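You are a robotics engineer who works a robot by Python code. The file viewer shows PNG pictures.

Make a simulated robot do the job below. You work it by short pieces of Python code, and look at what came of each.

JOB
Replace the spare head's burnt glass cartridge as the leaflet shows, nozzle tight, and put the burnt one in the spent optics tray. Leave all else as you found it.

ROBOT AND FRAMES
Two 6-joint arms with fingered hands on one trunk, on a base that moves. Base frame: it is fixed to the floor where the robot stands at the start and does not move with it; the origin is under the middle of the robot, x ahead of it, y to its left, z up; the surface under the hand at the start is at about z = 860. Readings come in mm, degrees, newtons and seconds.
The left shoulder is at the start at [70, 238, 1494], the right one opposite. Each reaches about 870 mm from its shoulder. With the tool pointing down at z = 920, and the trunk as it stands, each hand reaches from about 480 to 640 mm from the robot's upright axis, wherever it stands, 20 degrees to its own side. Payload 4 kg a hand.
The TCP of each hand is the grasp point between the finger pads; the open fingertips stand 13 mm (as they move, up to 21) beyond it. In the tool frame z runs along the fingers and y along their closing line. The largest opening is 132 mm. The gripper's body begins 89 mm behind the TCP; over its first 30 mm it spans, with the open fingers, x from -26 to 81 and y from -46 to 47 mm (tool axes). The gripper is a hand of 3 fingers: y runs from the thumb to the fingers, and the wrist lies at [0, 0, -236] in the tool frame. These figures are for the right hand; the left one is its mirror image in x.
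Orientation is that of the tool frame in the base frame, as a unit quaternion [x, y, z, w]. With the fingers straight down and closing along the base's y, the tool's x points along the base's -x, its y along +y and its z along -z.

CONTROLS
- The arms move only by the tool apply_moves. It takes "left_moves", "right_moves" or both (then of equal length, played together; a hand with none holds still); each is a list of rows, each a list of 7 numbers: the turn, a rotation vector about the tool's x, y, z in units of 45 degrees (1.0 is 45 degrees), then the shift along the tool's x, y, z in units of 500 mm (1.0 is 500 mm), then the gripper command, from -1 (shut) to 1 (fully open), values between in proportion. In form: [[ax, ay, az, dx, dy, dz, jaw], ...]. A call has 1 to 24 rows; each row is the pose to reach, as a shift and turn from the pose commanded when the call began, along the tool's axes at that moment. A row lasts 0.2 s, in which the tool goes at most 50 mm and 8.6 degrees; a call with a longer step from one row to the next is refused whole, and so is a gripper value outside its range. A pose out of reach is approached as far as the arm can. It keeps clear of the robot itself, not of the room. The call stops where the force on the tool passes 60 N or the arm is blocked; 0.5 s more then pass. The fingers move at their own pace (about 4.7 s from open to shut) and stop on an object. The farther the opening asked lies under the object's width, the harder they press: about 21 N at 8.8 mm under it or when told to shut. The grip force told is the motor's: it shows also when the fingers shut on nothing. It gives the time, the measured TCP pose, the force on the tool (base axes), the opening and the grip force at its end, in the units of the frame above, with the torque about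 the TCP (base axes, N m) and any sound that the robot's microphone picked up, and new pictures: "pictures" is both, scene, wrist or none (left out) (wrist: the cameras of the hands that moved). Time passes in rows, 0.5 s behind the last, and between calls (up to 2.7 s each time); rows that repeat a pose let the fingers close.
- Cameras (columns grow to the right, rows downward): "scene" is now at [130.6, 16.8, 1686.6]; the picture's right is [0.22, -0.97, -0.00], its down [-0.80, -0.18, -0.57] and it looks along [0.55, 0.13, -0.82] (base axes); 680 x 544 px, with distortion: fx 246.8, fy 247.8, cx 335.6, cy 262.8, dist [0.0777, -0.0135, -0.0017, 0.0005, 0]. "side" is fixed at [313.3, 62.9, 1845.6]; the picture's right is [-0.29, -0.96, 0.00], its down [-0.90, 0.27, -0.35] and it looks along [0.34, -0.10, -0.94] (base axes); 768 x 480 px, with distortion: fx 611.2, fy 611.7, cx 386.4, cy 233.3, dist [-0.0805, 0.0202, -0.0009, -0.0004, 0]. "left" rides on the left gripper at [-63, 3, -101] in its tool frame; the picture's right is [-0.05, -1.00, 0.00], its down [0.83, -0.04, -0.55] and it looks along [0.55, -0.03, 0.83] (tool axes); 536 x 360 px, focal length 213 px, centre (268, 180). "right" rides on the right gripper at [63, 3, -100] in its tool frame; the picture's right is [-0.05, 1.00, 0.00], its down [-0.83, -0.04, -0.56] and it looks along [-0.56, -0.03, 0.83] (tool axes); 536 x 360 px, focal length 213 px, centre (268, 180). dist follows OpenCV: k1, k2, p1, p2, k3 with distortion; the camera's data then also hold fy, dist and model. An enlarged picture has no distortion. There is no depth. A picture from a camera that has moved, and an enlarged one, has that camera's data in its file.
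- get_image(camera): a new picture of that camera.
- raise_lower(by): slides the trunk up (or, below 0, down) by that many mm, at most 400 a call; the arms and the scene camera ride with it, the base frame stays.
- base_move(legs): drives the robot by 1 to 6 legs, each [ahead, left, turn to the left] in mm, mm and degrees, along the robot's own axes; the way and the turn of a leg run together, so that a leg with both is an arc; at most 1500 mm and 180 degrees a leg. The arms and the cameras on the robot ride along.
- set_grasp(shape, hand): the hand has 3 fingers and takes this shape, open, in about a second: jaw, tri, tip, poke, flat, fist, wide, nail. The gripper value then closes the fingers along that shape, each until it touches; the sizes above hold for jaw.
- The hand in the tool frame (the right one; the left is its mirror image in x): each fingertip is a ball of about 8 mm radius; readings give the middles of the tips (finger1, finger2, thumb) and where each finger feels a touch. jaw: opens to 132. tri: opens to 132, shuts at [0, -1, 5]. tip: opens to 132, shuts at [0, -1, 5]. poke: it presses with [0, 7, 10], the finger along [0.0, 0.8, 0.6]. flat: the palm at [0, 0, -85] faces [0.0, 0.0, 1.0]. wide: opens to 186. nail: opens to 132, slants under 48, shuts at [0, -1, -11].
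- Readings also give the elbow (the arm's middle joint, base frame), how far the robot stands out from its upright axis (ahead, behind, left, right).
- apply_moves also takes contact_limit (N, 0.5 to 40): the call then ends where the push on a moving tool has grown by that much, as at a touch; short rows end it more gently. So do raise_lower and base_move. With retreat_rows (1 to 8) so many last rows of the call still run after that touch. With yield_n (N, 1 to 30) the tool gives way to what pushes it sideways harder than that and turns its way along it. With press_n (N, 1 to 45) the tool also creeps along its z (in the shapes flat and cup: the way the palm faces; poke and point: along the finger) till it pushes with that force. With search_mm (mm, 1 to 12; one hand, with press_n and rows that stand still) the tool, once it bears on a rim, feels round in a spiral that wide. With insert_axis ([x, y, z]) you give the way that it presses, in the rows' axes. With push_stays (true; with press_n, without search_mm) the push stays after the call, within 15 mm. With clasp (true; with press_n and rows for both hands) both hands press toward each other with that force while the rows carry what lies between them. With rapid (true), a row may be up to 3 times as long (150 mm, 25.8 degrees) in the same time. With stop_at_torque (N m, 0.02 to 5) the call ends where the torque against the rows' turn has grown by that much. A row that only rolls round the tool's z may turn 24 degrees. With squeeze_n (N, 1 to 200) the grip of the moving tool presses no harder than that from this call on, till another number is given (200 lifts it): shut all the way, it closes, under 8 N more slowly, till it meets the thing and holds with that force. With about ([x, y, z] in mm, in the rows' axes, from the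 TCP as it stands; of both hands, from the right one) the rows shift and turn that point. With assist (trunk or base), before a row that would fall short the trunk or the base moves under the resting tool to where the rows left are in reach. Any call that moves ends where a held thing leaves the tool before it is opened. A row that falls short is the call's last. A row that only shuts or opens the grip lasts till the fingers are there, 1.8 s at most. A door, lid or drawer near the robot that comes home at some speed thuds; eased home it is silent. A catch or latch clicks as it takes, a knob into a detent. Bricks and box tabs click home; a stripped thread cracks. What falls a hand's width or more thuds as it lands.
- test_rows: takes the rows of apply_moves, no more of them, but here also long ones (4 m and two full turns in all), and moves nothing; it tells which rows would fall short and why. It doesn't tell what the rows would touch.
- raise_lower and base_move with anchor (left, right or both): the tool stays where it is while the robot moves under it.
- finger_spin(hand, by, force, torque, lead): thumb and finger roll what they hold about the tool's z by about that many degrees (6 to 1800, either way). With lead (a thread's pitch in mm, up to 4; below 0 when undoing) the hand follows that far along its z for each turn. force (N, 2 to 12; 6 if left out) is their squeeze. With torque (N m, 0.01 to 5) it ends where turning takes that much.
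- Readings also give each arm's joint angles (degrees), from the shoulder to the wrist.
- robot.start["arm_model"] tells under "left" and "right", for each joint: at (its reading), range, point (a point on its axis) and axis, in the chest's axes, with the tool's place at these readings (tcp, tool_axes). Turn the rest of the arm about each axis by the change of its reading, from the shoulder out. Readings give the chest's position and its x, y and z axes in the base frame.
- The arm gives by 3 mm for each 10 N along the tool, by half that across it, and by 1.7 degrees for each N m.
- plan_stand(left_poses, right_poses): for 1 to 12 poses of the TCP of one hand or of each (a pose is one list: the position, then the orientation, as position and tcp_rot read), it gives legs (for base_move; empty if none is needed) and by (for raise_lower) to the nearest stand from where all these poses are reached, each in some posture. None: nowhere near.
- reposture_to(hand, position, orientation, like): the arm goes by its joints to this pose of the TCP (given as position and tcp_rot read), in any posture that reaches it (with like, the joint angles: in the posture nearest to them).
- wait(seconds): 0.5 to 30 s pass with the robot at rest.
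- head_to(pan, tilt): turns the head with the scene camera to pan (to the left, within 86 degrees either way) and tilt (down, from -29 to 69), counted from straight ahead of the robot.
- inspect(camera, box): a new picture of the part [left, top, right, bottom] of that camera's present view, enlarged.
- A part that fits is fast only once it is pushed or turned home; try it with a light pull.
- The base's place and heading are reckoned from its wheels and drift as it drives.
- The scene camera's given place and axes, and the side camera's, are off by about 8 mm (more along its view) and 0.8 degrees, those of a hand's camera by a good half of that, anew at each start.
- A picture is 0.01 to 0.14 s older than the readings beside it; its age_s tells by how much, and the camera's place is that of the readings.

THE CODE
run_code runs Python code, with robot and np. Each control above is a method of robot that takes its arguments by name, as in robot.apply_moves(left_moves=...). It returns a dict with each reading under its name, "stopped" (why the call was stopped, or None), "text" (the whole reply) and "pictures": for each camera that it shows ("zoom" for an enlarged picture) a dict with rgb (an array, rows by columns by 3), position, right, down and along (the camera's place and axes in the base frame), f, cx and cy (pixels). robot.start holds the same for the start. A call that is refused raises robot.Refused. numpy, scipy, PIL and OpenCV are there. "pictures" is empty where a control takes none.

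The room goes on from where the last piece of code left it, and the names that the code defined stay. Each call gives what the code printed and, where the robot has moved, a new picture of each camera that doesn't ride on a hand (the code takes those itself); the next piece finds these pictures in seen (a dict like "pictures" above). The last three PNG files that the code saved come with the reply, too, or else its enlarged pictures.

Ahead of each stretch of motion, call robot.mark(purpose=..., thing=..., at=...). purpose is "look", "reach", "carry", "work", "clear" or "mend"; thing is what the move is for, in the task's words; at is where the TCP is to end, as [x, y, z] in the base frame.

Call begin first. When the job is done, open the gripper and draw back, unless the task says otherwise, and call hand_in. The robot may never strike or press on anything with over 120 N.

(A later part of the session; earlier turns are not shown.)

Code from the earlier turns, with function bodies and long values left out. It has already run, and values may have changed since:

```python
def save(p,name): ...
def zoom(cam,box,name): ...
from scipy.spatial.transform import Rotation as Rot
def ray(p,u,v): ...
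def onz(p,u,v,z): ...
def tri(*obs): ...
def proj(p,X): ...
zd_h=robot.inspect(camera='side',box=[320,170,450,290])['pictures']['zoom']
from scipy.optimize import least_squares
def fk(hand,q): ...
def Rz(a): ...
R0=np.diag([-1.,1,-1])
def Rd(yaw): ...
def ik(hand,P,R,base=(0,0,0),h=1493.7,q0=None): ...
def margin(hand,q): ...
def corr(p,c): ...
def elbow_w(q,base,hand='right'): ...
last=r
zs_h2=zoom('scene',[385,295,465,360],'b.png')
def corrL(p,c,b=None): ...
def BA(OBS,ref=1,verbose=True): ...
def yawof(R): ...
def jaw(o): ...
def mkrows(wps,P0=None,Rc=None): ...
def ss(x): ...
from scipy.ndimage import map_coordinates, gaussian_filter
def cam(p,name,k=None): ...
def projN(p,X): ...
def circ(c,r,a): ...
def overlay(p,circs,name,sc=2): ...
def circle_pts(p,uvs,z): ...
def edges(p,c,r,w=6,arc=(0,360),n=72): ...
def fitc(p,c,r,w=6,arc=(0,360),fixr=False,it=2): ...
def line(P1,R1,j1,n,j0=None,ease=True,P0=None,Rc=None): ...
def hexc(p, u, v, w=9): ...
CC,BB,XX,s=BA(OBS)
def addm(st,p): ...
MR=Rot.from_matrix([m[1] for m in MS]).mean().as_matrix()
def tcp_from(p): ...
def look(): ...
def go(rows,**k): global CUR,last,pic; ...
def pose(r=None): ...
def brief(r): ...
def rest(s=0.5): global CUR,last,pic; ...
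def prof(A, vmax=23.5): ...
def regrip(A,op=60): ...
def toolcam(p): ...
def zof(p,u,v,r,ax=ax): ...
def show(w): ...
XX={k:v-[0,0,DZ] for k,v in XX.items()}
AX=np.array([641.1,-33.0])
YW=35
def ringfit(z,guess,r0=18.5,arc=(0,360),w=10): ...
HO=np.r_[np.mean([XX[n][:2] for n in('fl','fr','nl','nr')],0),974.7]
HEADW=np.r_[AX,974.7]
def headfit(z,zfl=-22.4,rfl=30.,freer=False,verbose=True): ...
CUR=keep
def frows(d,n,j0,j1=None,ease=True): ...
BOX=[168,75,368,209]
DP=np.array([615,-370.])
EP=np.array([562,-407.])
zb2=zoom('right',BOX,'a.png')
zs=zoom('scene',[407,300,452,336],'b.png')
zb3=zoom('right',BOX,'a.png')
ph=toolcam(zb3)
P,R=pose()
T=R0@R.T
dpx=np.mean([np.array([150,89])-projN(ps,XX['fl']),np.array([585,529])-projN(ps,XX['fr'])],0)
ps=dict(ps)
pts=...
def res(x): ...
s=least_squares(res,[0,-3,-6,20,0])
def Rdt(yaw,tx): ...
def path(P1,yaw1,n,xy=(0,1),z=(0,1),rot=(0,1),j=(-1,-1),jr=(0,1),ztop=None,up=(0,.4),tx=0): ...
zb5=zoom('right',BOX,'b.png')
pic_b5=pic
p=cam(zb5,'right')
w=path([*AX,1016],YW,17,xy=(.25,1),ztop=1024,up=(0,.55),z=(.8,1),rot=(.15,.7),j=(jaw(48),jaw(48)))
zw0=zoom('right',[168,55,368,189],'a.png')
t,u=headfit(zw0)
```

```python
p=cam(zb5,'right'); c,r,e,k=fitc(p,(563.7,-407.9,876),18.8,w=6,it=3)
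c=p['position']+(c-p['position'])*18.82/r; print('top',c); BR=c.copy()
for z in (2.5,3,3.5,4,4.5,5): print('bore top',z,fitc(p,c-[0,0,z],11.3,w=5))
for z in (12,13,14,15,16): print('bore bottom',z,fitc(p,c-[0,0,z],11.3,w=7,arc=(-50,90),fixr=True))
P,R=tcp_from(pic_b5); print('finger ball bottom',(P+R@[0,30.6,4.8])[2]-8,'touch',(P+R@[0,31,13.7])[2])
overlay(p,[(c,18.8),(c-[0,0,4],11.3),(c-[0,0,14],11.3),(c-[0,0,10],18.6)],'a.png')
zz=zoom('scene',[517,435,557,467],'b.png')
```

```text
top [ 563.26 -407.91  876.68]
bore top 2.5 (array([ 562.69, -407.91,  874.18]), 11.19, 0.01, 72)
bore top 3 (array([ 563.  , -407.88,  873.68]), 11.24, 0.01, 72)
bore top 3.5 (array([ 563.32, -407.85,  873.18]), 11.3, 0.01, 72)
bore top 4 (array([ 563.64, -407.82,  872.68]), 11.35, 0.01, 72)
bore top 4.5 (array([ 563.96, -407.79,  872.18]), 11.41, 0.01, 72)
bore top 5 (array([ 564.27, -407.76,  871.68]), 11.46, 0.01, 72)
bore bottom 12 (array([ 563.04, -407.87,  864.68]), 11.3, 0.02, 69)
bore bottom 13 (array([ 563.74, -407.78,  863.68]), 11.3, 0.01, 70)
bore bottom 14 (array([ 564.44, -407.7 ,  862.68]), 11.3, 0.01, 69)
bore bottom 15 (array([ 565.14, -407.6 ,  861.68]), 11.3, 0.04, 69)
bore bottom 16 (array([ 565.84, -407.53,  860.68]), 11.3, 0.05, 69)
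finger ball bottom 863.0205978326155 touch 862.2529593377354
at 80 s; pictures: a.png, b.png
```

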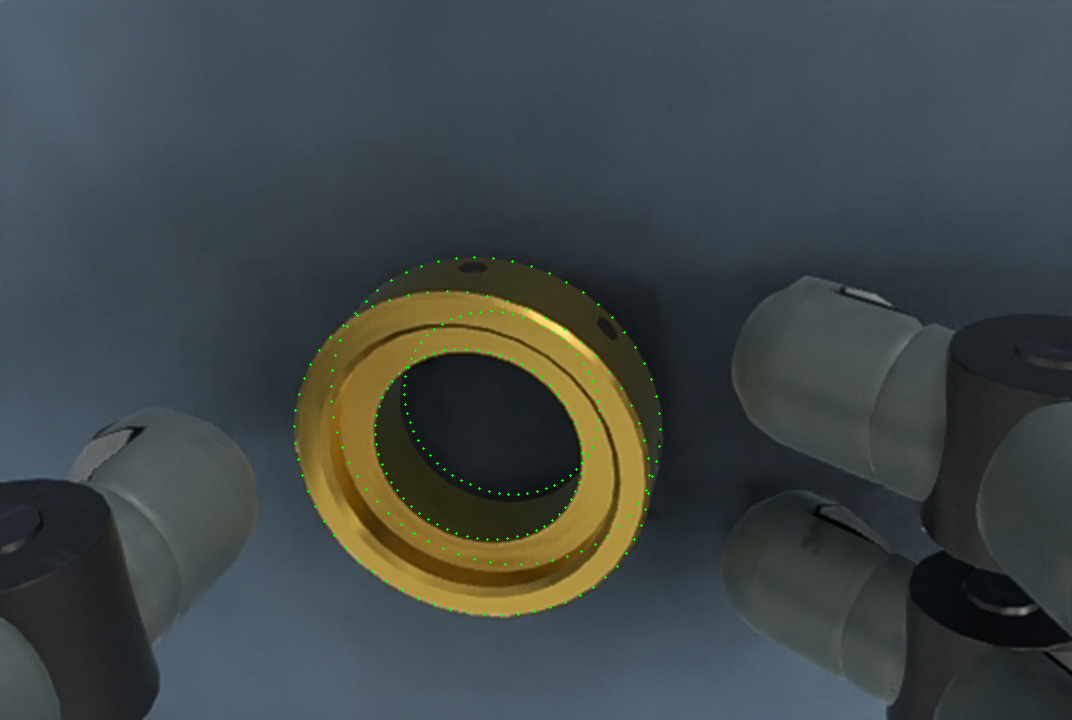

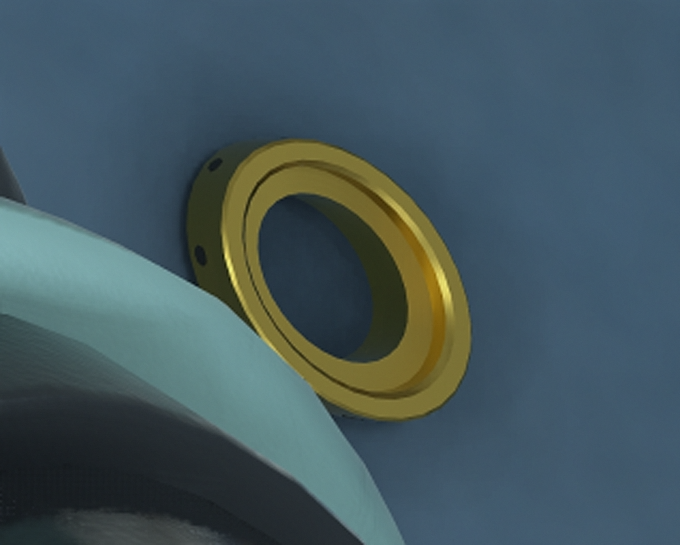

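```python
def shiftz(DZ):
    global XX,HO,HEADW
    CC[2,:3]+=MR.T@np.array([0,0,DZ])
    for i,pp in((0,zd_h),(1,zs_h2)):
        A=np.array([pp['right'],pp['down'],pp['along']]); CC[i,:3]+=A@np.array([0,0,-DZ])
    XX={k:v-[0,0,DZ] for k,v in XX.items()}; HO=HO-[0,0,DZ]; HEADW=HEADW-[0,0,DZ]
shiftz(1.2); BR=BR-[0,0,1.2]
def t2w(c):
    P,R=pose(); return P+R@R0@np.array(c,float)
t,u=headfit(zw0); c,c3=ringfit(zw0,t+20*u,r0=18.85)
TX=1.1
def griprows(topw,depth,yaw=YW,n=4,j0=48,j1=43):
    R1=Rdt(yaw,TX); P1=np.array(topw)-R1@R0@np.array([0,1.3,depth-4.65])
    w=path(P1,yaw,n,xy=(0,.7),rot=(0,.7),j=(jaw(j0),jaw(j1)),tx=TX); return w
w=griprows(t2w(c),4.2); go(mkrows(w))
zw1=zoom('right',BOX,'a.png'); t,u=headfit(zw1); c,c3=ringfit(zw1,t+20*u,r0=18.85); print(t+20*u,np.degrees(u))
```

```text
boss top in tool [  2.96  -0.77 -38.46] prior [  2.4   -0.17 -38.47] rot [-0.08  0.12  0.06] dr -0.0 ['fr', 'nl'] 30 cost 1.02
ring at fixed z [  3.04  -0.37 -18.46] r 18.94 err 0.04 65 -> by size [  2.76  -0.33 -17.92]
t 80.6 P [643.8  -34.9  994.86] read [643.3, -33.2, 993.9] yaw 35.1 tilt [-0.65  0.77] F [-0.1, 0.5, 0.2] M [0.02, 0.0, 0.0] open 42.3 grip 0.0 q [11.9, -7.0, 0.0, 91.1, -6.1, -103.1, -96.0] tips [[12.1, 29.4, 5.5], [-12.0, 30.3, 5.2], [0.2, -31.1, 4.1]] stopped None
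    right joints allow a turn about the tool's z of: [260.0, -70.0]
boss top in tool [ -1.4    1.37 -20.86] prior [ -1.09   2.73 -21.41] rot [0.01 0.12 0.1 ] dr -0.0 ['fr', 'nl'] 27 cost 2.7
ring at fixed z [-1.35  2.03 -0.86] r 18.89 err 0.09 67 -> by size [-1.47  2.04 -0.66]
[-1.39  1.72 -0.86] [ 0.02  1.   57.29]
at 81 s; pictures: scene, side, a.png
```

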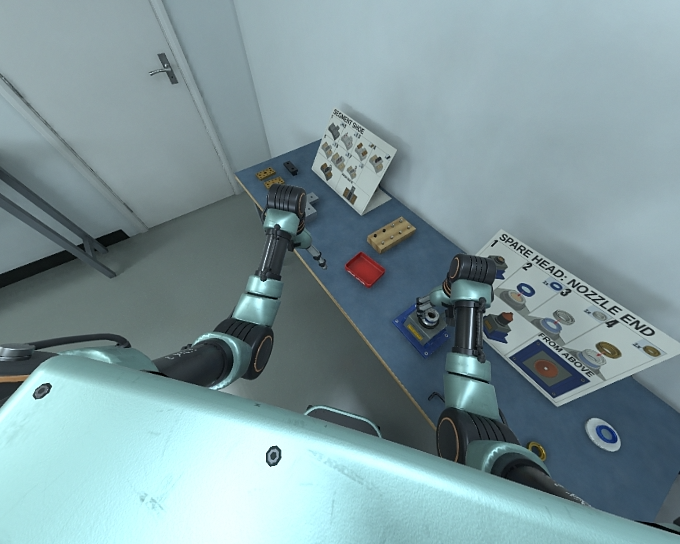

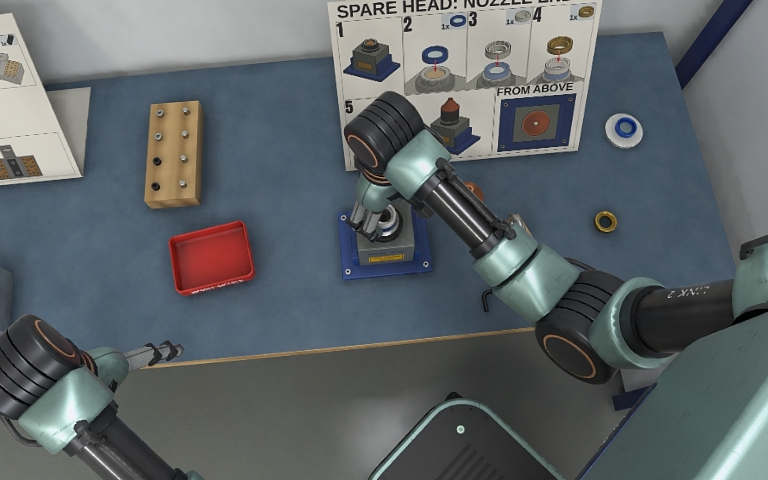

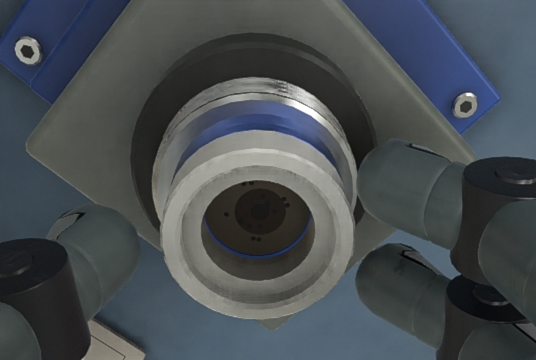

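```python
rows=frows((-1.1,.5,-.4),1,jaw(39)); rows.append(rows[-1][:6]+[-1])
go(rows,squeeze_n=7)
zw2=zoom('right',BOX,'a.png'); t,u=headfit(zw2); c,c3=ringfit(zw2,t+20*u,r0=18.85)
if abs(c[2]+.5)<1.0 and 29<last['right_opening']<34:
    robot.mark(purpose='carry',thing='white ring',at=[615,-370,876])
    go([[0,0,0,0,0,-d/500,-1] for d in (3,8,15,22)])
    zw3=zoom('right',BOX,'b.png'); t,u=headfit(zw3); c,c3=ringfit(zw3,c,r0=18.85)
    zs=zoom('scene',[407,300,452,336],'c.png')
```

```text
t 81.9 P [642.81 -32.   993.25] read [643.1, -33.2, 992.4] yaw 35.0 tilt [-0.49  0.68] F [-0.6, 0.4, 0.4] M [-0.01, 0.02, -0.01] open 31.0 grip 6.6 q [11.7, -7.2, 0.0, 91.3, -6.3, -102.9, -96.0] tips [[11.9, 22.7, 5.1], [-12.1, 22.1, 4.3], [0.1, -23.9, 3.9]] stopped None
    right_touch: [[7.7, 18.2, 4.7], [-8.3, 17.0, 5.0], [-0.2, -16.8, 3.9]]
    right joints allow a turn about the tool's z of: [260.0, -70.0]
boss top in tool [ -0.81   0.08 -20.08] prior [ -1.97  -0.13 -19.75] rot [0.01 0.02 0.1 ] dr -0.0 ['fr', 'nl'] 9 cost 0.15
ring at fixed z [-0.4   0.57 -0.08] r 18.84 err 0.1 56 -> by size [-0.37  0.57 -0.14]
t 83.1 P [ 641.42  -31.82 1016.78] read [641.6, -31.8, 1016.1] yaw 35.0 tilt [-0.38  0.73] F [-0.1, 0.4, -0.5] M [-0.04, 0.02, -0.01] open 31.0 grip 7.0 q [12.3, -7.9, 0.0, 94.6, -7.1, -106.8, -96.4] tips [[11.9, 22.7, 5.1], [-12.1, 22.1, 4.3], [0.1, -23.9, 3.9]] stopped None
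    right_touch: [[9.2, 17.0, 4.5], [-8.9, 18.1, 5.5], [-0.5, -18.1, 4.3]]
    right joints allow a turn about the tool's z of: [260.0, -70.0]
boss top in tool [ -0.61  -1.66 -42.92] prior [ -1.02  -1.4  -43.27] rot [-0.14  0.04  0.06] dr -0.0 ['fr', 'nl'] 30 cost 1.18
ring at fixed z [-0.39  0.62 -0.08] r 18.91 err 0.06 56 -> by size [-0.57  0.64  0.22]
at 83 s; pictures: scene, side, a.png, b.png, c.png
```

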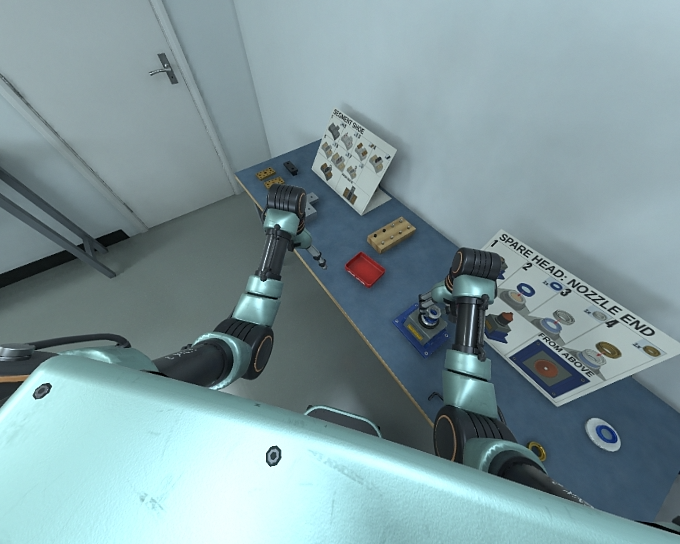

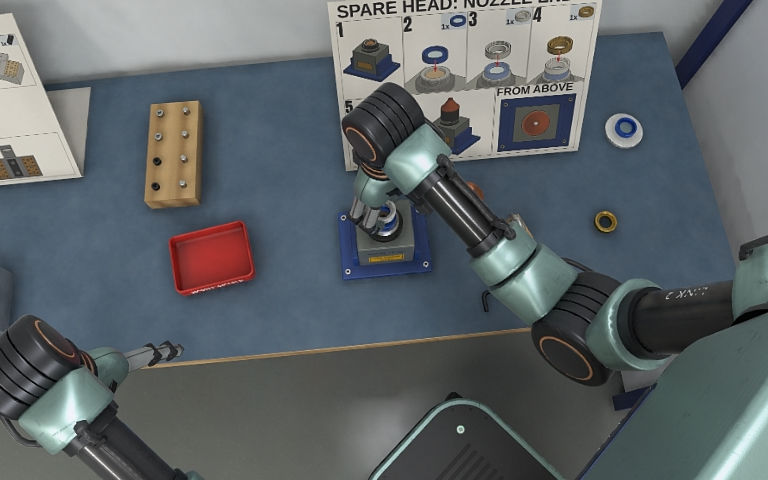

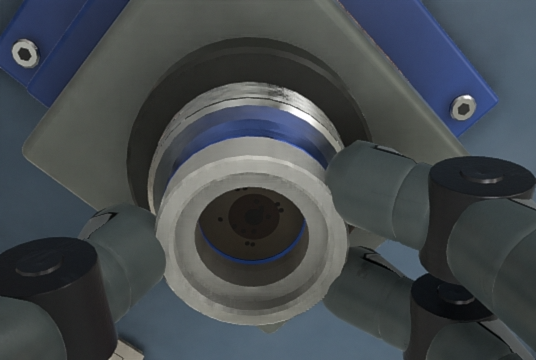

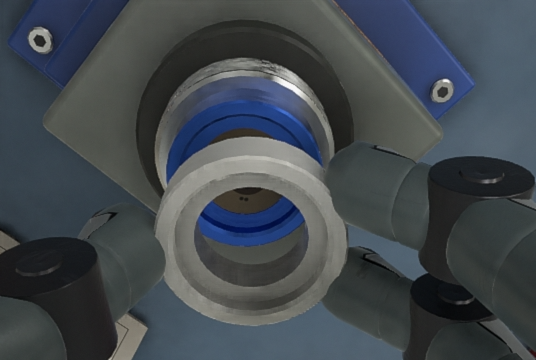

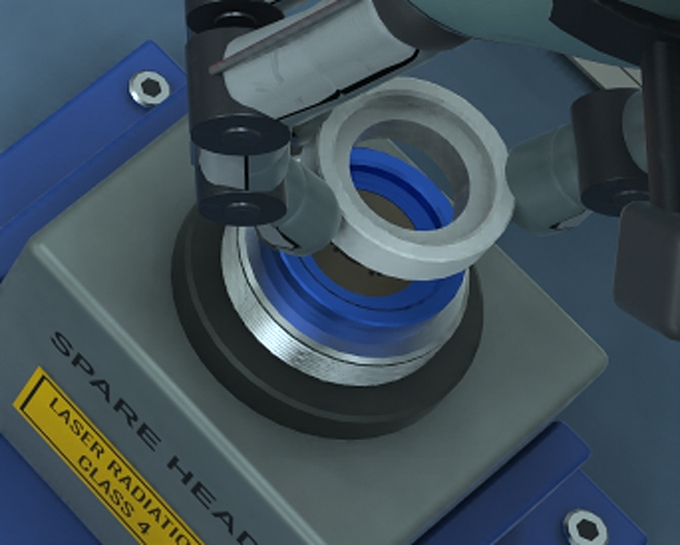

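```python
w=path([*DP,885],YW,17,xy=(0,.7),z=(.45,1),tx=TX); show(w)
go(mkrows(w))
if last['stopped'] is None:
    P0,Rc=pose()
    go(mkrows(line(P0-[0,0,16],Rc,-1,9,ease=False)),contact_limit=2)
zw4=zoom('right',BOX,'a.png'); c,c3=ringfit(zw4,(-.4,.6,0),r0=18.85)
zbl_sc=zoom('scene',[407,300,452,336],'b.png')
zbl_sd=zoom('side',[344,193,424,243],'c.png')
```

```text
[ 641.  -39. 1017.] 35 0 | [ 639.  -57. 1017.] 35 0 | [ 637.  -85. 1017.] 35 0 | [ 634. -121. 1017.] 35 0 | [ 631. -161. 1017.] 35 0 | [ 628. -203. 1017.] 35 0 | [ 625. -245. 1017.] 35 0 | [ 622. -285. 1016.] 35 0 | [ 619. -320. 1009.] 35 0 | [ 617. -347.  996.] 35 0 | [ 615. -364.  978.] 35 0 | [ 615. -370.  958.] 35 0 | [ 615. -370.  937.] 35 0 | [ 615. -370.  917.] 35 0 | [ 615. -370.  901.] 35 0 | [ 615. -370.  889.] 35 0 | [ 615. -370.  885.] 35 0 | 
every row is in reach
right fingertips at the last pose, as now bent (base frame): [[594.0, -359.0, 879.0], [614.0, -346.0, 879.0], [631.0, -390.0, 879.0]]
t 87.5 P [ 618.03 -371.24  884.34] read [616.7, -370.6, 883.0] yaw 35.0 tilt [-0.71  0.99] F [0.0, -0.4, -0.1] M [0.01, -0.01, -0.04] open 31.0 grip 7.4 q [-21.7, 42.2, 0.0, 88.8, 43.8, -67.5, -97.4] tips [[11.9, 22.7, 5.1], [-12.1, 22.1, 4.3], [0.1, -23.9, 3.9]] stopped None
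    right_touch: [[9.1, 16.6, 5.4], [-7.8, 16.9, 5.0], [-0.6, -18.6, 3.5]]
    right joints allow a turn about the tool's z of: [270.0, -70.0]
t 89.5 P [ 615.32 -372.39  874.11] read [616.0, -372.3, 875.4] yaw 35.1 tilt [-0.76  1.01] F [-0.1, -0.7, 0.7] M [-0.01, 0.01, -0.05] open 31.0 grip 7.2 q [-20.7, 40.7, 0.0, 86.6, 42.9, -66.9, -98.9] tips [[11.9, 22.7, 5.1], [-11.9, 22.7, 5.2], [0.9, -23.1, 3.1]] stopped stopped in row 7 (right hand): the force on the tool changed by as much as was asked; the commanded pose now lies on the row's line, as far along as the tool got
    right_touch: [[9.1, 17.6, 4.8], [-9.8, 18.0, 5.8], [0.5, -18.4, 4.0]]
    right joints allow a turn about the tool's z of: [270.0, -70.0]
    stopped in row 7 (right hand): the force on the tool changed by as much as was asked; the commanded pose now lies on the row's line, as far along as the tool got
ring at fixed z [-0.34  1.23  0.  ] r 18.83 err 0.09 54 -> by size [-0.28  1.22 -0.1 ]
at 89 s; pictures: scene, side, a.png, b.png, c.png
```

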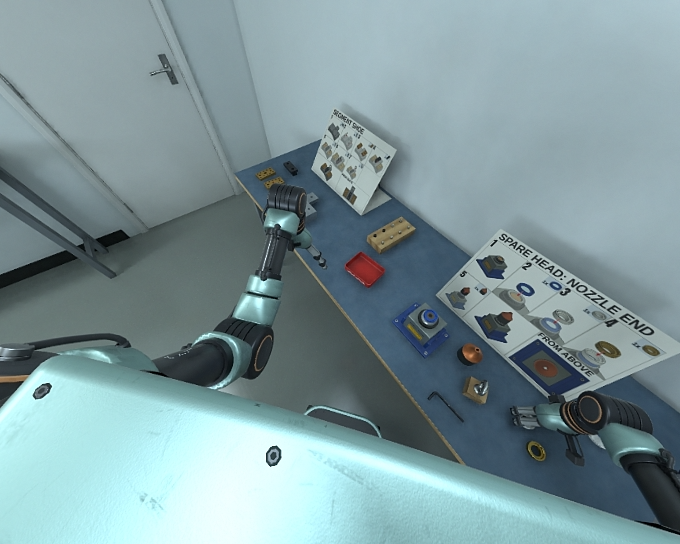

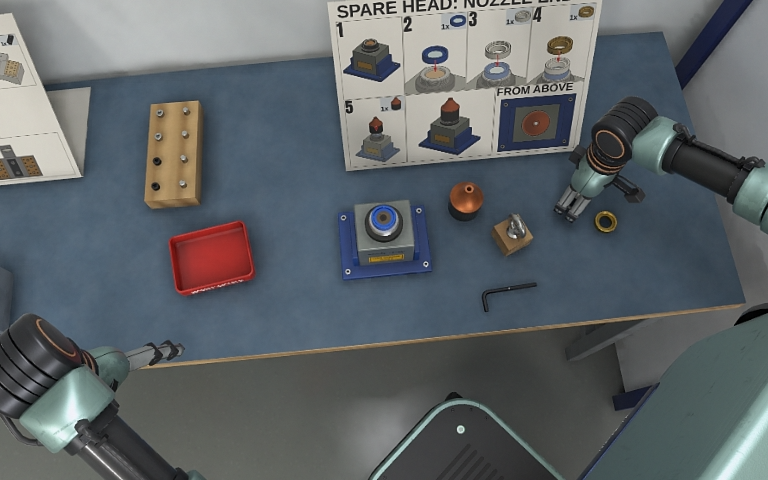

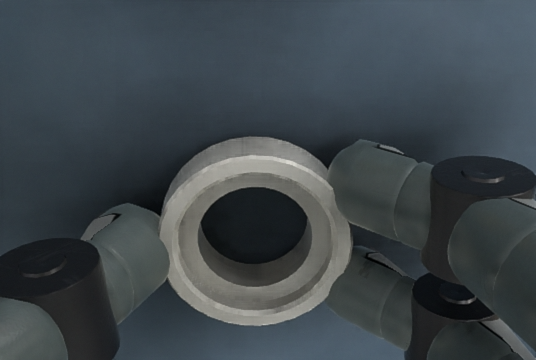

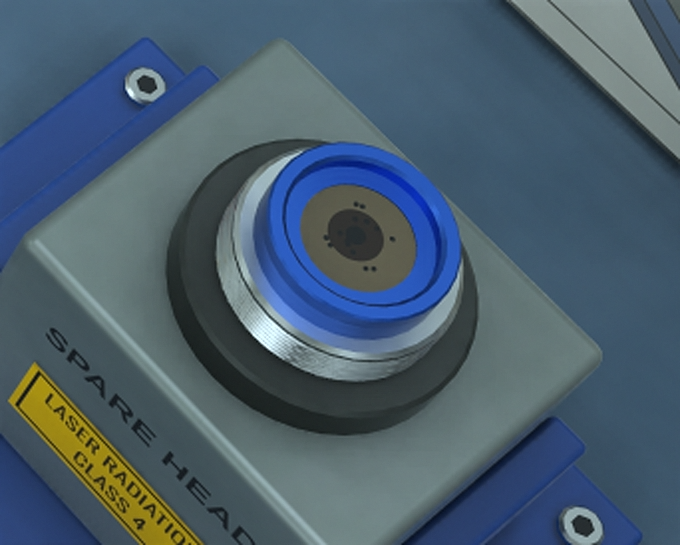

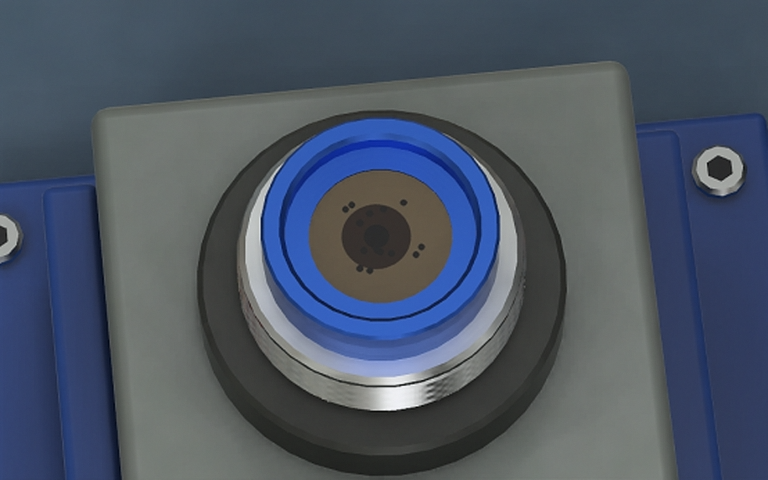

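```python
robot.mark(purpose='clear',thing='white ring',at=[615,-372,920])
go([[0,0,0,0,0,0,jaw(46)]])
zw5=zoom('right',BOX,'b.png'); c,c3=ringfit(zw5,(-.3,1.2,0),r0=18.85); WH=t2w(c3); print('white at',WH)
robot.mark(purpose='reach',thing='burnt glass cartridge',at=[641,-33,985])
w=path([*(AX+[.7,-1]),1005],YW,16,xy=(.27,1),ztop=1012,up=(0,.55),z=(.75,1),j=(jaw(46),jaw(46)),tx=TX); show(w)
go(mkrows(w))
zc0=zoom('right',[168,55,368,189],'a.png'); t,u=headfit(zc0); c,c3=ringfit(zc0,t+10*u,r0=18.85)
```

```text
t 91.0 P [ 617.25 -371.52  876.25] read [616.4, -371.5, 874.2] yaw 35.0 tilt [-0.66  0.93] F [-1.2, 0.9, 1.5] M [-0.01, -0.02, 0.0] open 49.8 grip 0.0 q [-20.6, 40.7, 0.0, 86.7, 42.8, -67.0, -98.9] tips [[12.7, 31.0, 6.1], [-11.9, 31.0, 4.9], [0.2, -36.7, 4.3]] stopped None
    left_mean force: [-0.12, -0.06, 0.04]
    right_mean force: [-0.29, 0.21, 1.39]
    right_touch: [-, -, [0.3, -40.0, 14.1]]
    right joints allow a turn about the tool's z of: [270.0, -70.0]
ring at fixed z [-0.78  1.72  0.  ] r 18.75 err 0.06 70 -> by size [-0.48  1.7  -0.51]
white at [ 615.88 -370.39  875.77]
[ 617. -372.  881.] 35 46 | [ 617. -372.  894.] 35 46 | [ 617. -372.  913.] 35 46 | [ 617. -372.  935.] 35 46 | [ 617. -368.  958.] 35 46 | [ 619. -353.  980.] 35 46 | [ 621. -326.  997.] 35 46 | [ 623. -292. 1009.] 35 46 | [ 626. -252. 1012.] 35 46 | [ 629. -210. 1012.] 35 46 | [ 632. -167. 1012.] 35 46 | [ 635. -126. 1012.] 35 46 | [ 638.  -89. 1011.] 35 46 | [ 640.  -60. 1008.] 35 46 | [ 641.  -41. 1006.] 35 46 | [ 642.  -34. 1005.] 35 46 | 
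every row is in reach
right fingertips at the last pose, as now bent (base frame): [[613.0, -15.0, 998.0], [632.0, -1.0, 999.0], [661.0, -63.0, 999.0]]
t 95.3 P [ 640.4   -32.92 1004.88] read [641.4, -30.7, 1004.7] yaw 35.1 tilt [-0.59  1.03] F [-0.8, 0.2, 0.4] M [0.0, 0.0, 0.0] open 44.8 grip 0.1 q [11.8, -7.4, 0.0, 93.0, -6.3, -104.9, -96.1] tips [[12.7, 31.0, 6.1], [-11.9, 31.0, 4.9], [0.2, -32.5, 4.4]] stopped None
    right joints allow a turn about the tool's z of: [260.0, -70.0]
boss top in tool [  0.16  -1.28 -31.03] prior [  0.47  -1.12 -31.36] rot [-0.03 -0.01  0.14] dr -0.0 ['fr', 'nl'] 30 cost 0.93
ring at fixed z [  0.07  -1.11 -21.03] r 18.84 err 0.07 67 -> by size [  0.1   -1.12 -21.09]
at 95 s; pictures: scene, side, b.png, a.png
```

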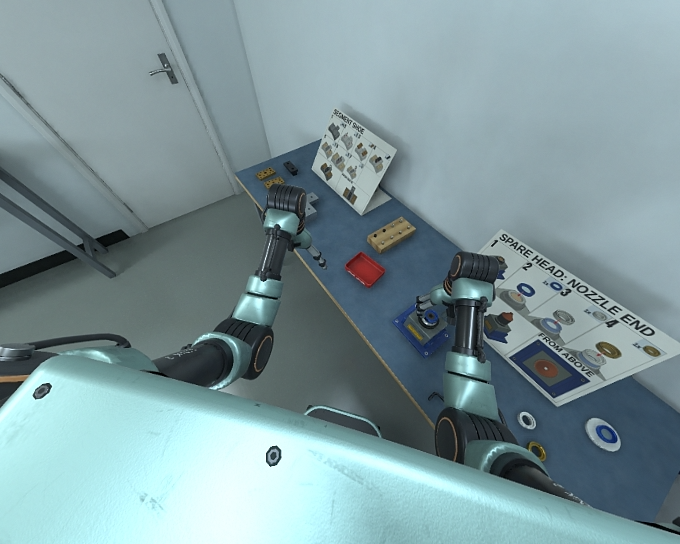

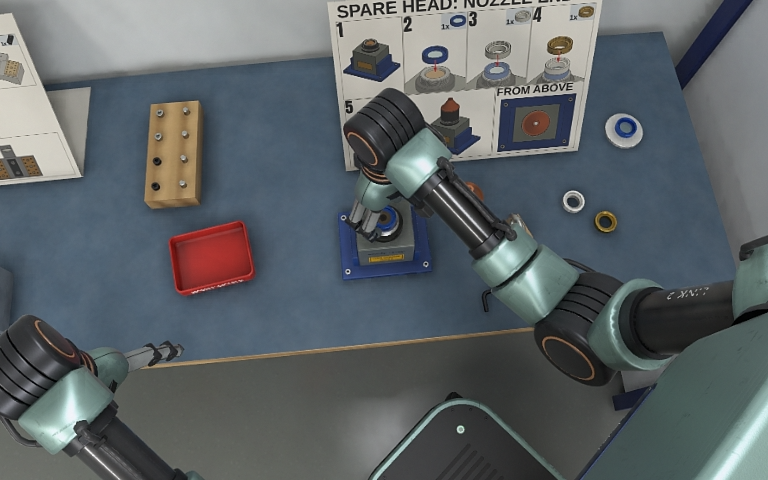

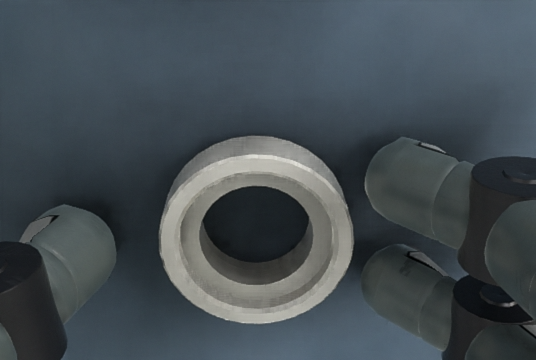

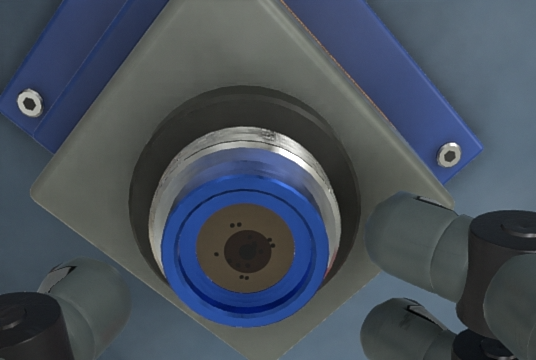

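```python
def griprows(topw,depth,yaw=YW,n=4,j0=46,j1=42):
    R1=Rdt(yaw,TX); P1=np.array(topw)-R1@R0@np.array([-.3,0.9,depth-4.65])
    return path(P1,yaw,n,xy=(0,.7),rot=(0,.7),j=(jaw(j0),jaw(j1)),tx=TX)
w=griprows(t2w(c),3.5); go(mkrows(w))
zc1=zoom('right',BOX,'a.png'); t,u=headfit(zc1); c,c3=ringfit(zc1,t+10*u,r0=18.85); print(t+10*u,np.degrees(u))
```

```text
t 96.6 P [642.36 -34.05 984.54] read [641.8, -33.5, 984.1] yaw 35.0 tilt [-0.74  1.04] F [-0.1, 0.0, 0.4] M [-0.02, -0.02, 0.03] open 41.3 grip 0.1 q [11.4, -6.9, 0.0, 90.2, -5.7, -101.6, -95.8] tips [[12.3, 28.2, 6.5], [-12.2, 29.9, 5.5], [-0.1, -30.4, 5.0]] stopped None
    right joints allow a turn about the tool's z of: [260.0, -70.0]
boss top in tool [  0.29   0.65 -11.75] prior [ -0.43   1.34 -11.07] rot [-0.    0.05  0.08] dr -0.0 ['fr', 'nl'] 26 cost 2.75
ring at fixed z [ 0.24  0.73 -1.76] r 18.83 err 0.08 66 -> by size [ 0.3   0.72 -1.86]
[ 0.3   0.88 -1.76] [ 0.03  1.28 57.28]
at 97 s; pictures: scene, side, a.png
```

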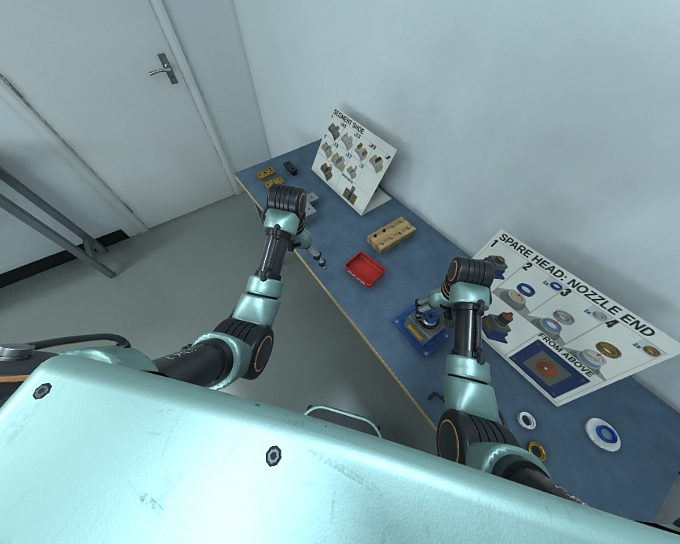

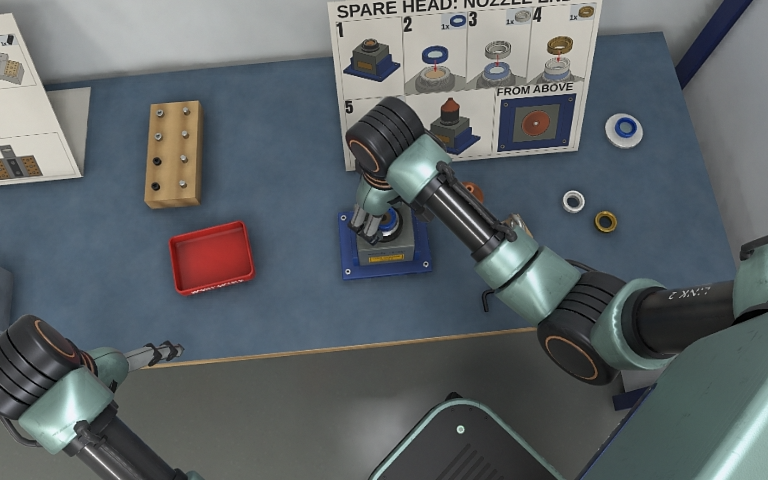

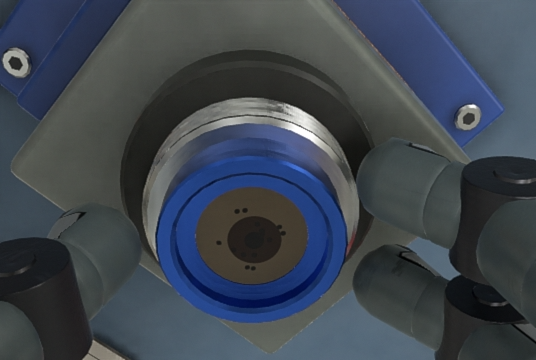

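```python
rows=frows((.3,0,-.7),1,jaw(38)); rows.append(rows[-1][:6]+[-1])
go(rows,squeeze_n=7)
zc2=zoom('right',BOX,'a.png'); t,u=headfit(zc2); c,c3=ringfit(zc2,t+10*u,r0=18.85)
zs=zoom('scene',[407,300,452,336],'c.png')
```

```text
t 98.1 P [641.73 -35.49 984.24] read [642.6, -34.1, 983.2] yaw 35.0 tilt [-0.76  0.9 ] F [0.1, 0.3, 0.1] M [0.0, -0.01, 0.0] open 31.1 grip 4.5 q [11.4, -6.8, 0.0, 89.9, -5.6, -101.4, -95.8] tips [[11.9, 25.3, 5.3], [-12.0, 24.0, 5.3], [-0.1, -23.5, 4.3]] stopped None
    right_touch: [[7.9, 17.9, 5.7], [-7.6, 18.0, 5.3], [0.1, -17.1, 3.8]]
    right joints allow a turn about the tool's z of: [260.0, -70.0]
boss top in tool [  0.29   1.26 -10.77] prior [  0.93   2.18 -10.79] rot [-0.16  0.25  0.04] dr -0.0 ['fr', 'nl'] 18 cost 6.01
ring at fixed z [ 0.69  1.38 -0.78] r 18.8 err 0.07 53 -> by size [ 0.84  1.37 -1.03]
at 98 s; pictures: scene, side, a.png, c.png
```

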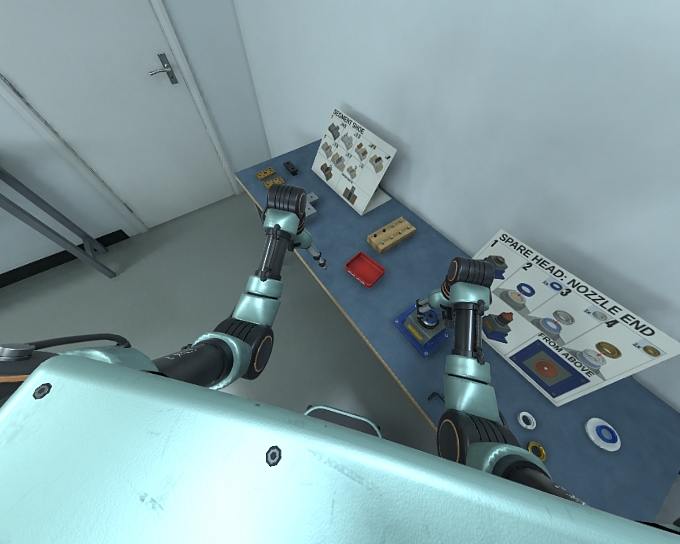

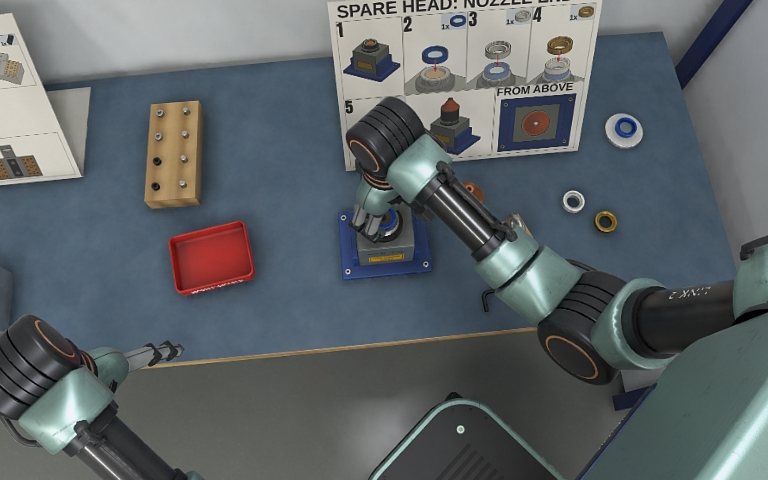

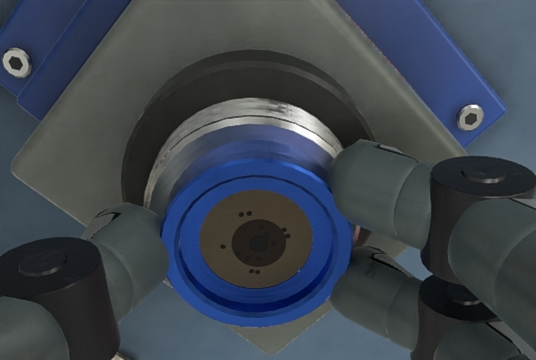

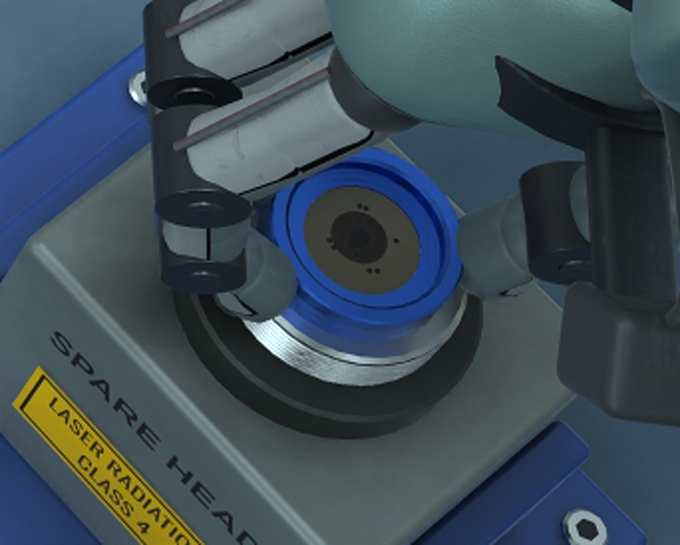

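```python
robot.mark(purpose='carry',thing='burnt glass cartridge',at=[701,250,880])
P0,Rc=pose()
w=[(P0,Rc,-1)]+path([657,21,1008],0,10,xy=(.38,1),z=(0,.55),rot=(.35,1),tx=TX); show(w)
go(mkrows(w))
zc3=zoom('right',BOX,'a.png'); c,c3=ringfit(zc3,(.5,1.2,-1),r0=18.85)
zbo_sd=zoom('side',[344,193,424,243],'b.png')
zt=zoom('side',[150,210,280,305],'c.png')
```

```text
[642. -35. 984.] 35 0 | [642. -35. 986.] 35 0 | [642. -35. 991.] 35 0 | [642. -35. 998.] 35 0 | [ 642.  -35. 1004.] 33 0 | [ 643.  -30. 1007.] 28 0 | [ 646.  -19. 1008.] 22 0 | [ 650.   -6. 1008.] 16 0 | [ 653.    7. 1008.] 10 0 | [ 656.   17. 1008.] 4 0 | [ 657.   21. 1008.] 0 0 | 
right hand would fall short: row 8, 9, 10, 11 (row 8: the arm would meet the robot's body; short by 6.0 mm and 3.0 degrees; no clear posture reaches the last pose from here; it does with the base 71.0 mm ahead and 71.0 to the left; it does with the tool turned by [-11.0, 11.0, 0.0] degrees about the base axes; with assist the robot looks for a place from which the rows are in reach)
right fingertips at the last pose, as now bent (base frame): [[645.0, 47.0, 1002.0], [669.0, 47.0, 1002.0], [657.0, -1.0, 1002.0]]
t 100.2 P [ 649.51  -10.11 1006.71] read [649.2, -8.5, 1007.0] yaw 18.0 tilt [-0.58  1.05] F [0.6, 0.0, 0.3] M [-0.04, -0.02, 0.02] open 29.6 grip 6.4 q [15.2, -9.6, 0.0, 88.7, -8.3, -103.8, -78.5] tips [[11.9, 23.6, 4.4], [-12.0, 24.0, 5.3], [0.8, -22.6, 3.9]] stopped None
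    right_touch: [[10.2, 18.8, 5.1], [-7.8, 17.2, 4.7], [0.5, -17.0, 3.4]]
    right hand out of reach, approached as far as the arm can: row 8 (row 8: the arm would meet the robot's body; short by 4.0 mm and 2.0 degrees)
    right joints allow a turn about the tool's z of: [250.0, -90.0]
ring at fixed z [ 0.54  1.69 -1.  ] r 18.81 err 0.09 59 -> by size [ 0.66  1.68 -1.21]
at 100 s; pictures: scene, side, a.png, b.png, c.png
```

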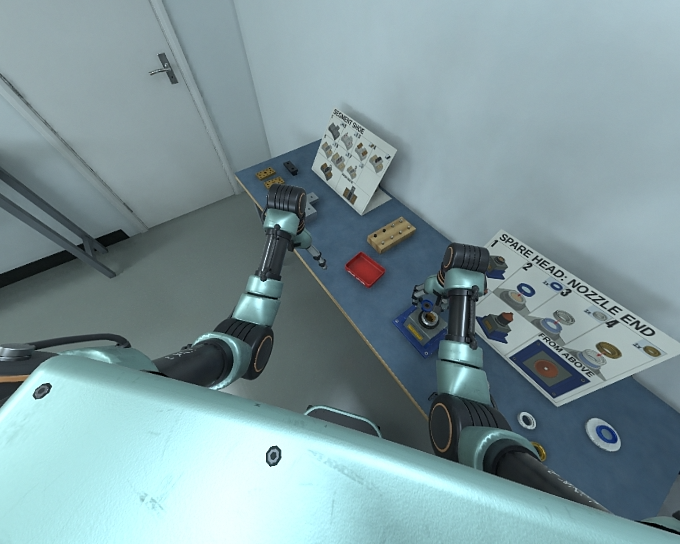

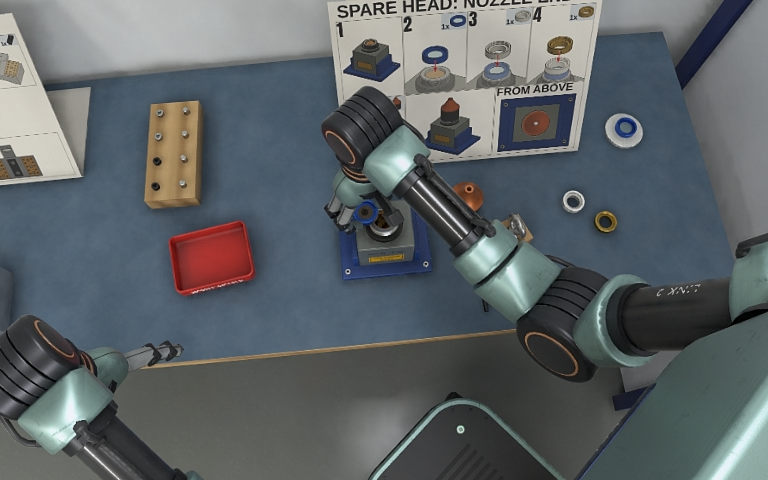

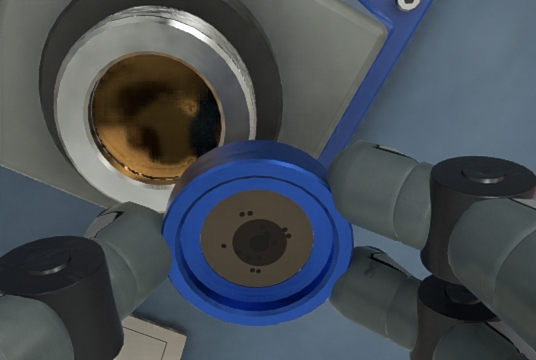

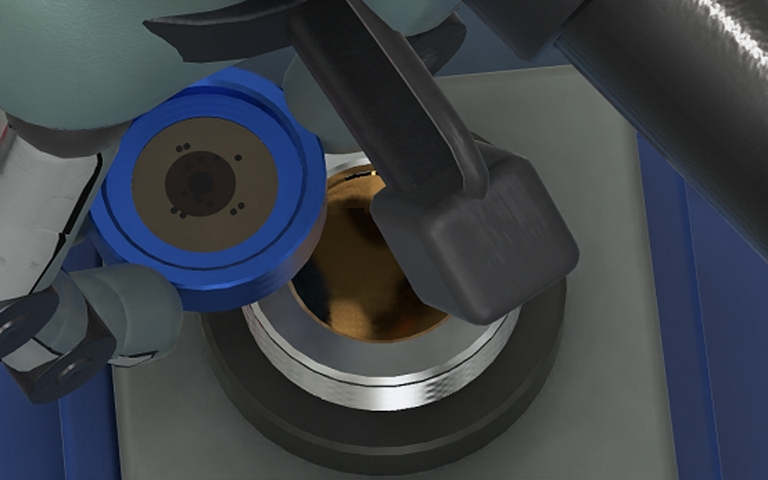

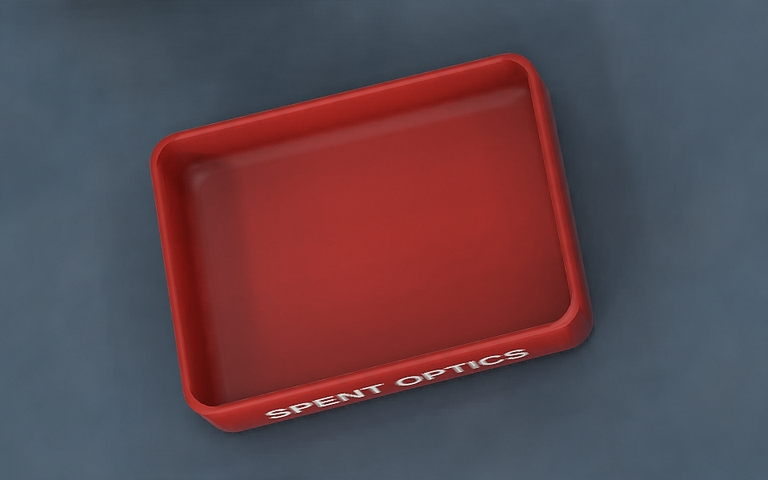

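```python
def show(w,v=False):
    if v:
        for P,R,j in w: print(P.round(0),round(yawof(R)),round((j+1)*66),end=' | ')
        print()
    t=robot.test_rows(right_moves=mkrows(w))['text']
    assert t.startswith('every row'),t
p=cam(zt,'side',0)
for z in(885,890):
    K=np.array([onz(p,*uv,z) for uv in[(147,138),(535,47),(587,319),(188,414)]]); print(K,K.mean(0))
P0,Rc=pose()
for d in [(0,0),(0,-10),(10,-10)]:
    w=path([P0[0]+d[0],P0[1]+d[1],872],0,10,xy=(0,.5),rot=(0,.6),tx=TX); print(robot.test_rows(right_moves=mkrows(w))['text'])
print(last['robot x, y, heading'])
```

```text
[[749.01 312.96 885.  ]
 [743.14 182.38 885.  ]
 [644.86 186.64 885.  ]
 [651.3  316.68 885.  ]] [697.08 249.67 885.  ]
[[746.73 311.65 890.  ]
 [740.89 181.75 890.  ]
 [643.13 185.99 890.  ]
 [649.53 315.35 890.  ]] [695.07 248.68 890.  ]
every row is in reach
right fingertips at the last pose, as now bent (base frame): [[637.0, 15.0, 867.0], [661.0, 16.0, 867.0], [649.0, -31.0, 867.0]]
every row is in reach
right fingertips at the last pose, as now bent (base frame): [[637.0, 5.0, 867.0], [661.0, 6.0, 867.0], [649.0, -41.0, 867.0]]
every row is in reach
right fingertips at the last pose, as now bent (base frame): [[647.0, 5.0, 867.0], [671.0, 6.0, 867.0], [659.0, -41.0, 867.0]]
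[129.0, -98.6, 28.9]
at 100 s; pictures: scene, side
```

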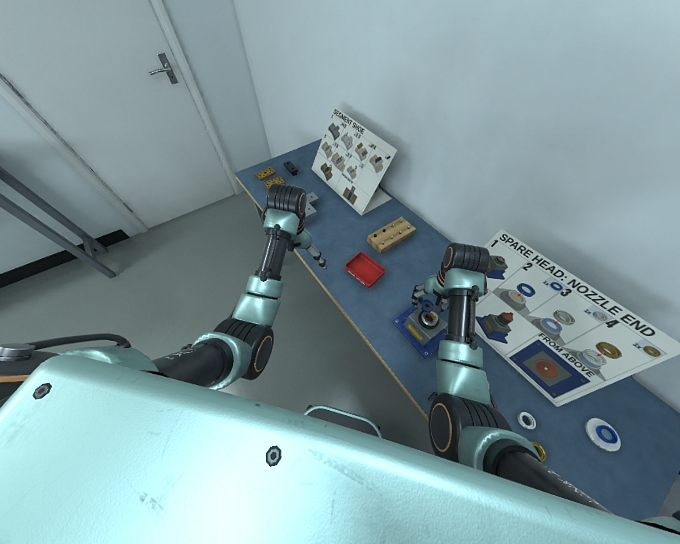

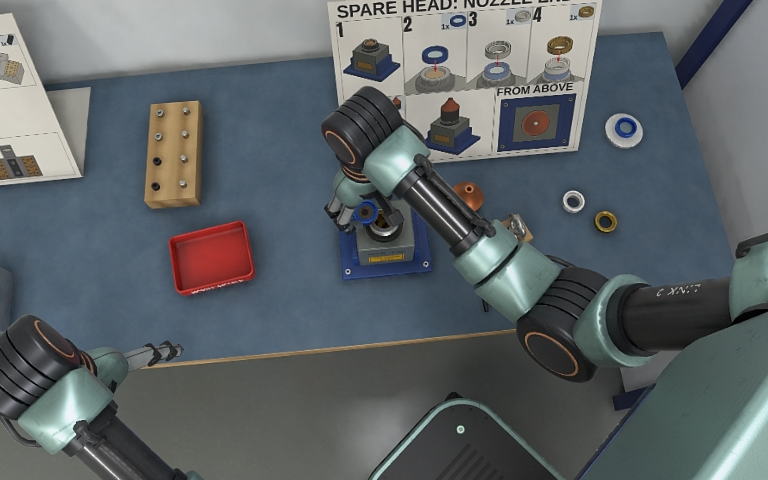

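```python
def drive(legs):
    global last,CUR,pic
    last=robot.base_move(legs=legs); pic=look(); CUR=tcp_from(pic); brief(last); print(last['robot x, y, heading'])
drive([[169,209,0]])
save(pic,'a.png')
p=cam(pic,'right'); print(projN(p,K))
```

```text
t 102.7 P [ 693.8   258.48 1007.15] read [694.7, 259.1, 1007.2] yaw 18.1 tilt [-0.51  0.92] F [1.3, 0.2, -1.0] M [0.02, 0.01, 0.02] open 29.6 grip 6.7 q [15.1, -9.5, 0.0, 88.9, -8.3, -103.8, -78.6] tips [[11.9, 23.6, 4.4], [-12.0, 24.0, 5.3], [0.8, -22.6, 3.9]] stopped None
    right_touch: [[9.0, 18.1, 5.9], [-8.3, 18.1, 4.9], [-0.5, -17.5, 4.1]]
[177.2, 167.9, 28.9]
[[294.41 164.89]
 [177.73 132.42]
 [188.41  20.02]
 [333.61  75.85]]
at 103 s; pictures: scene, side, a.png
```

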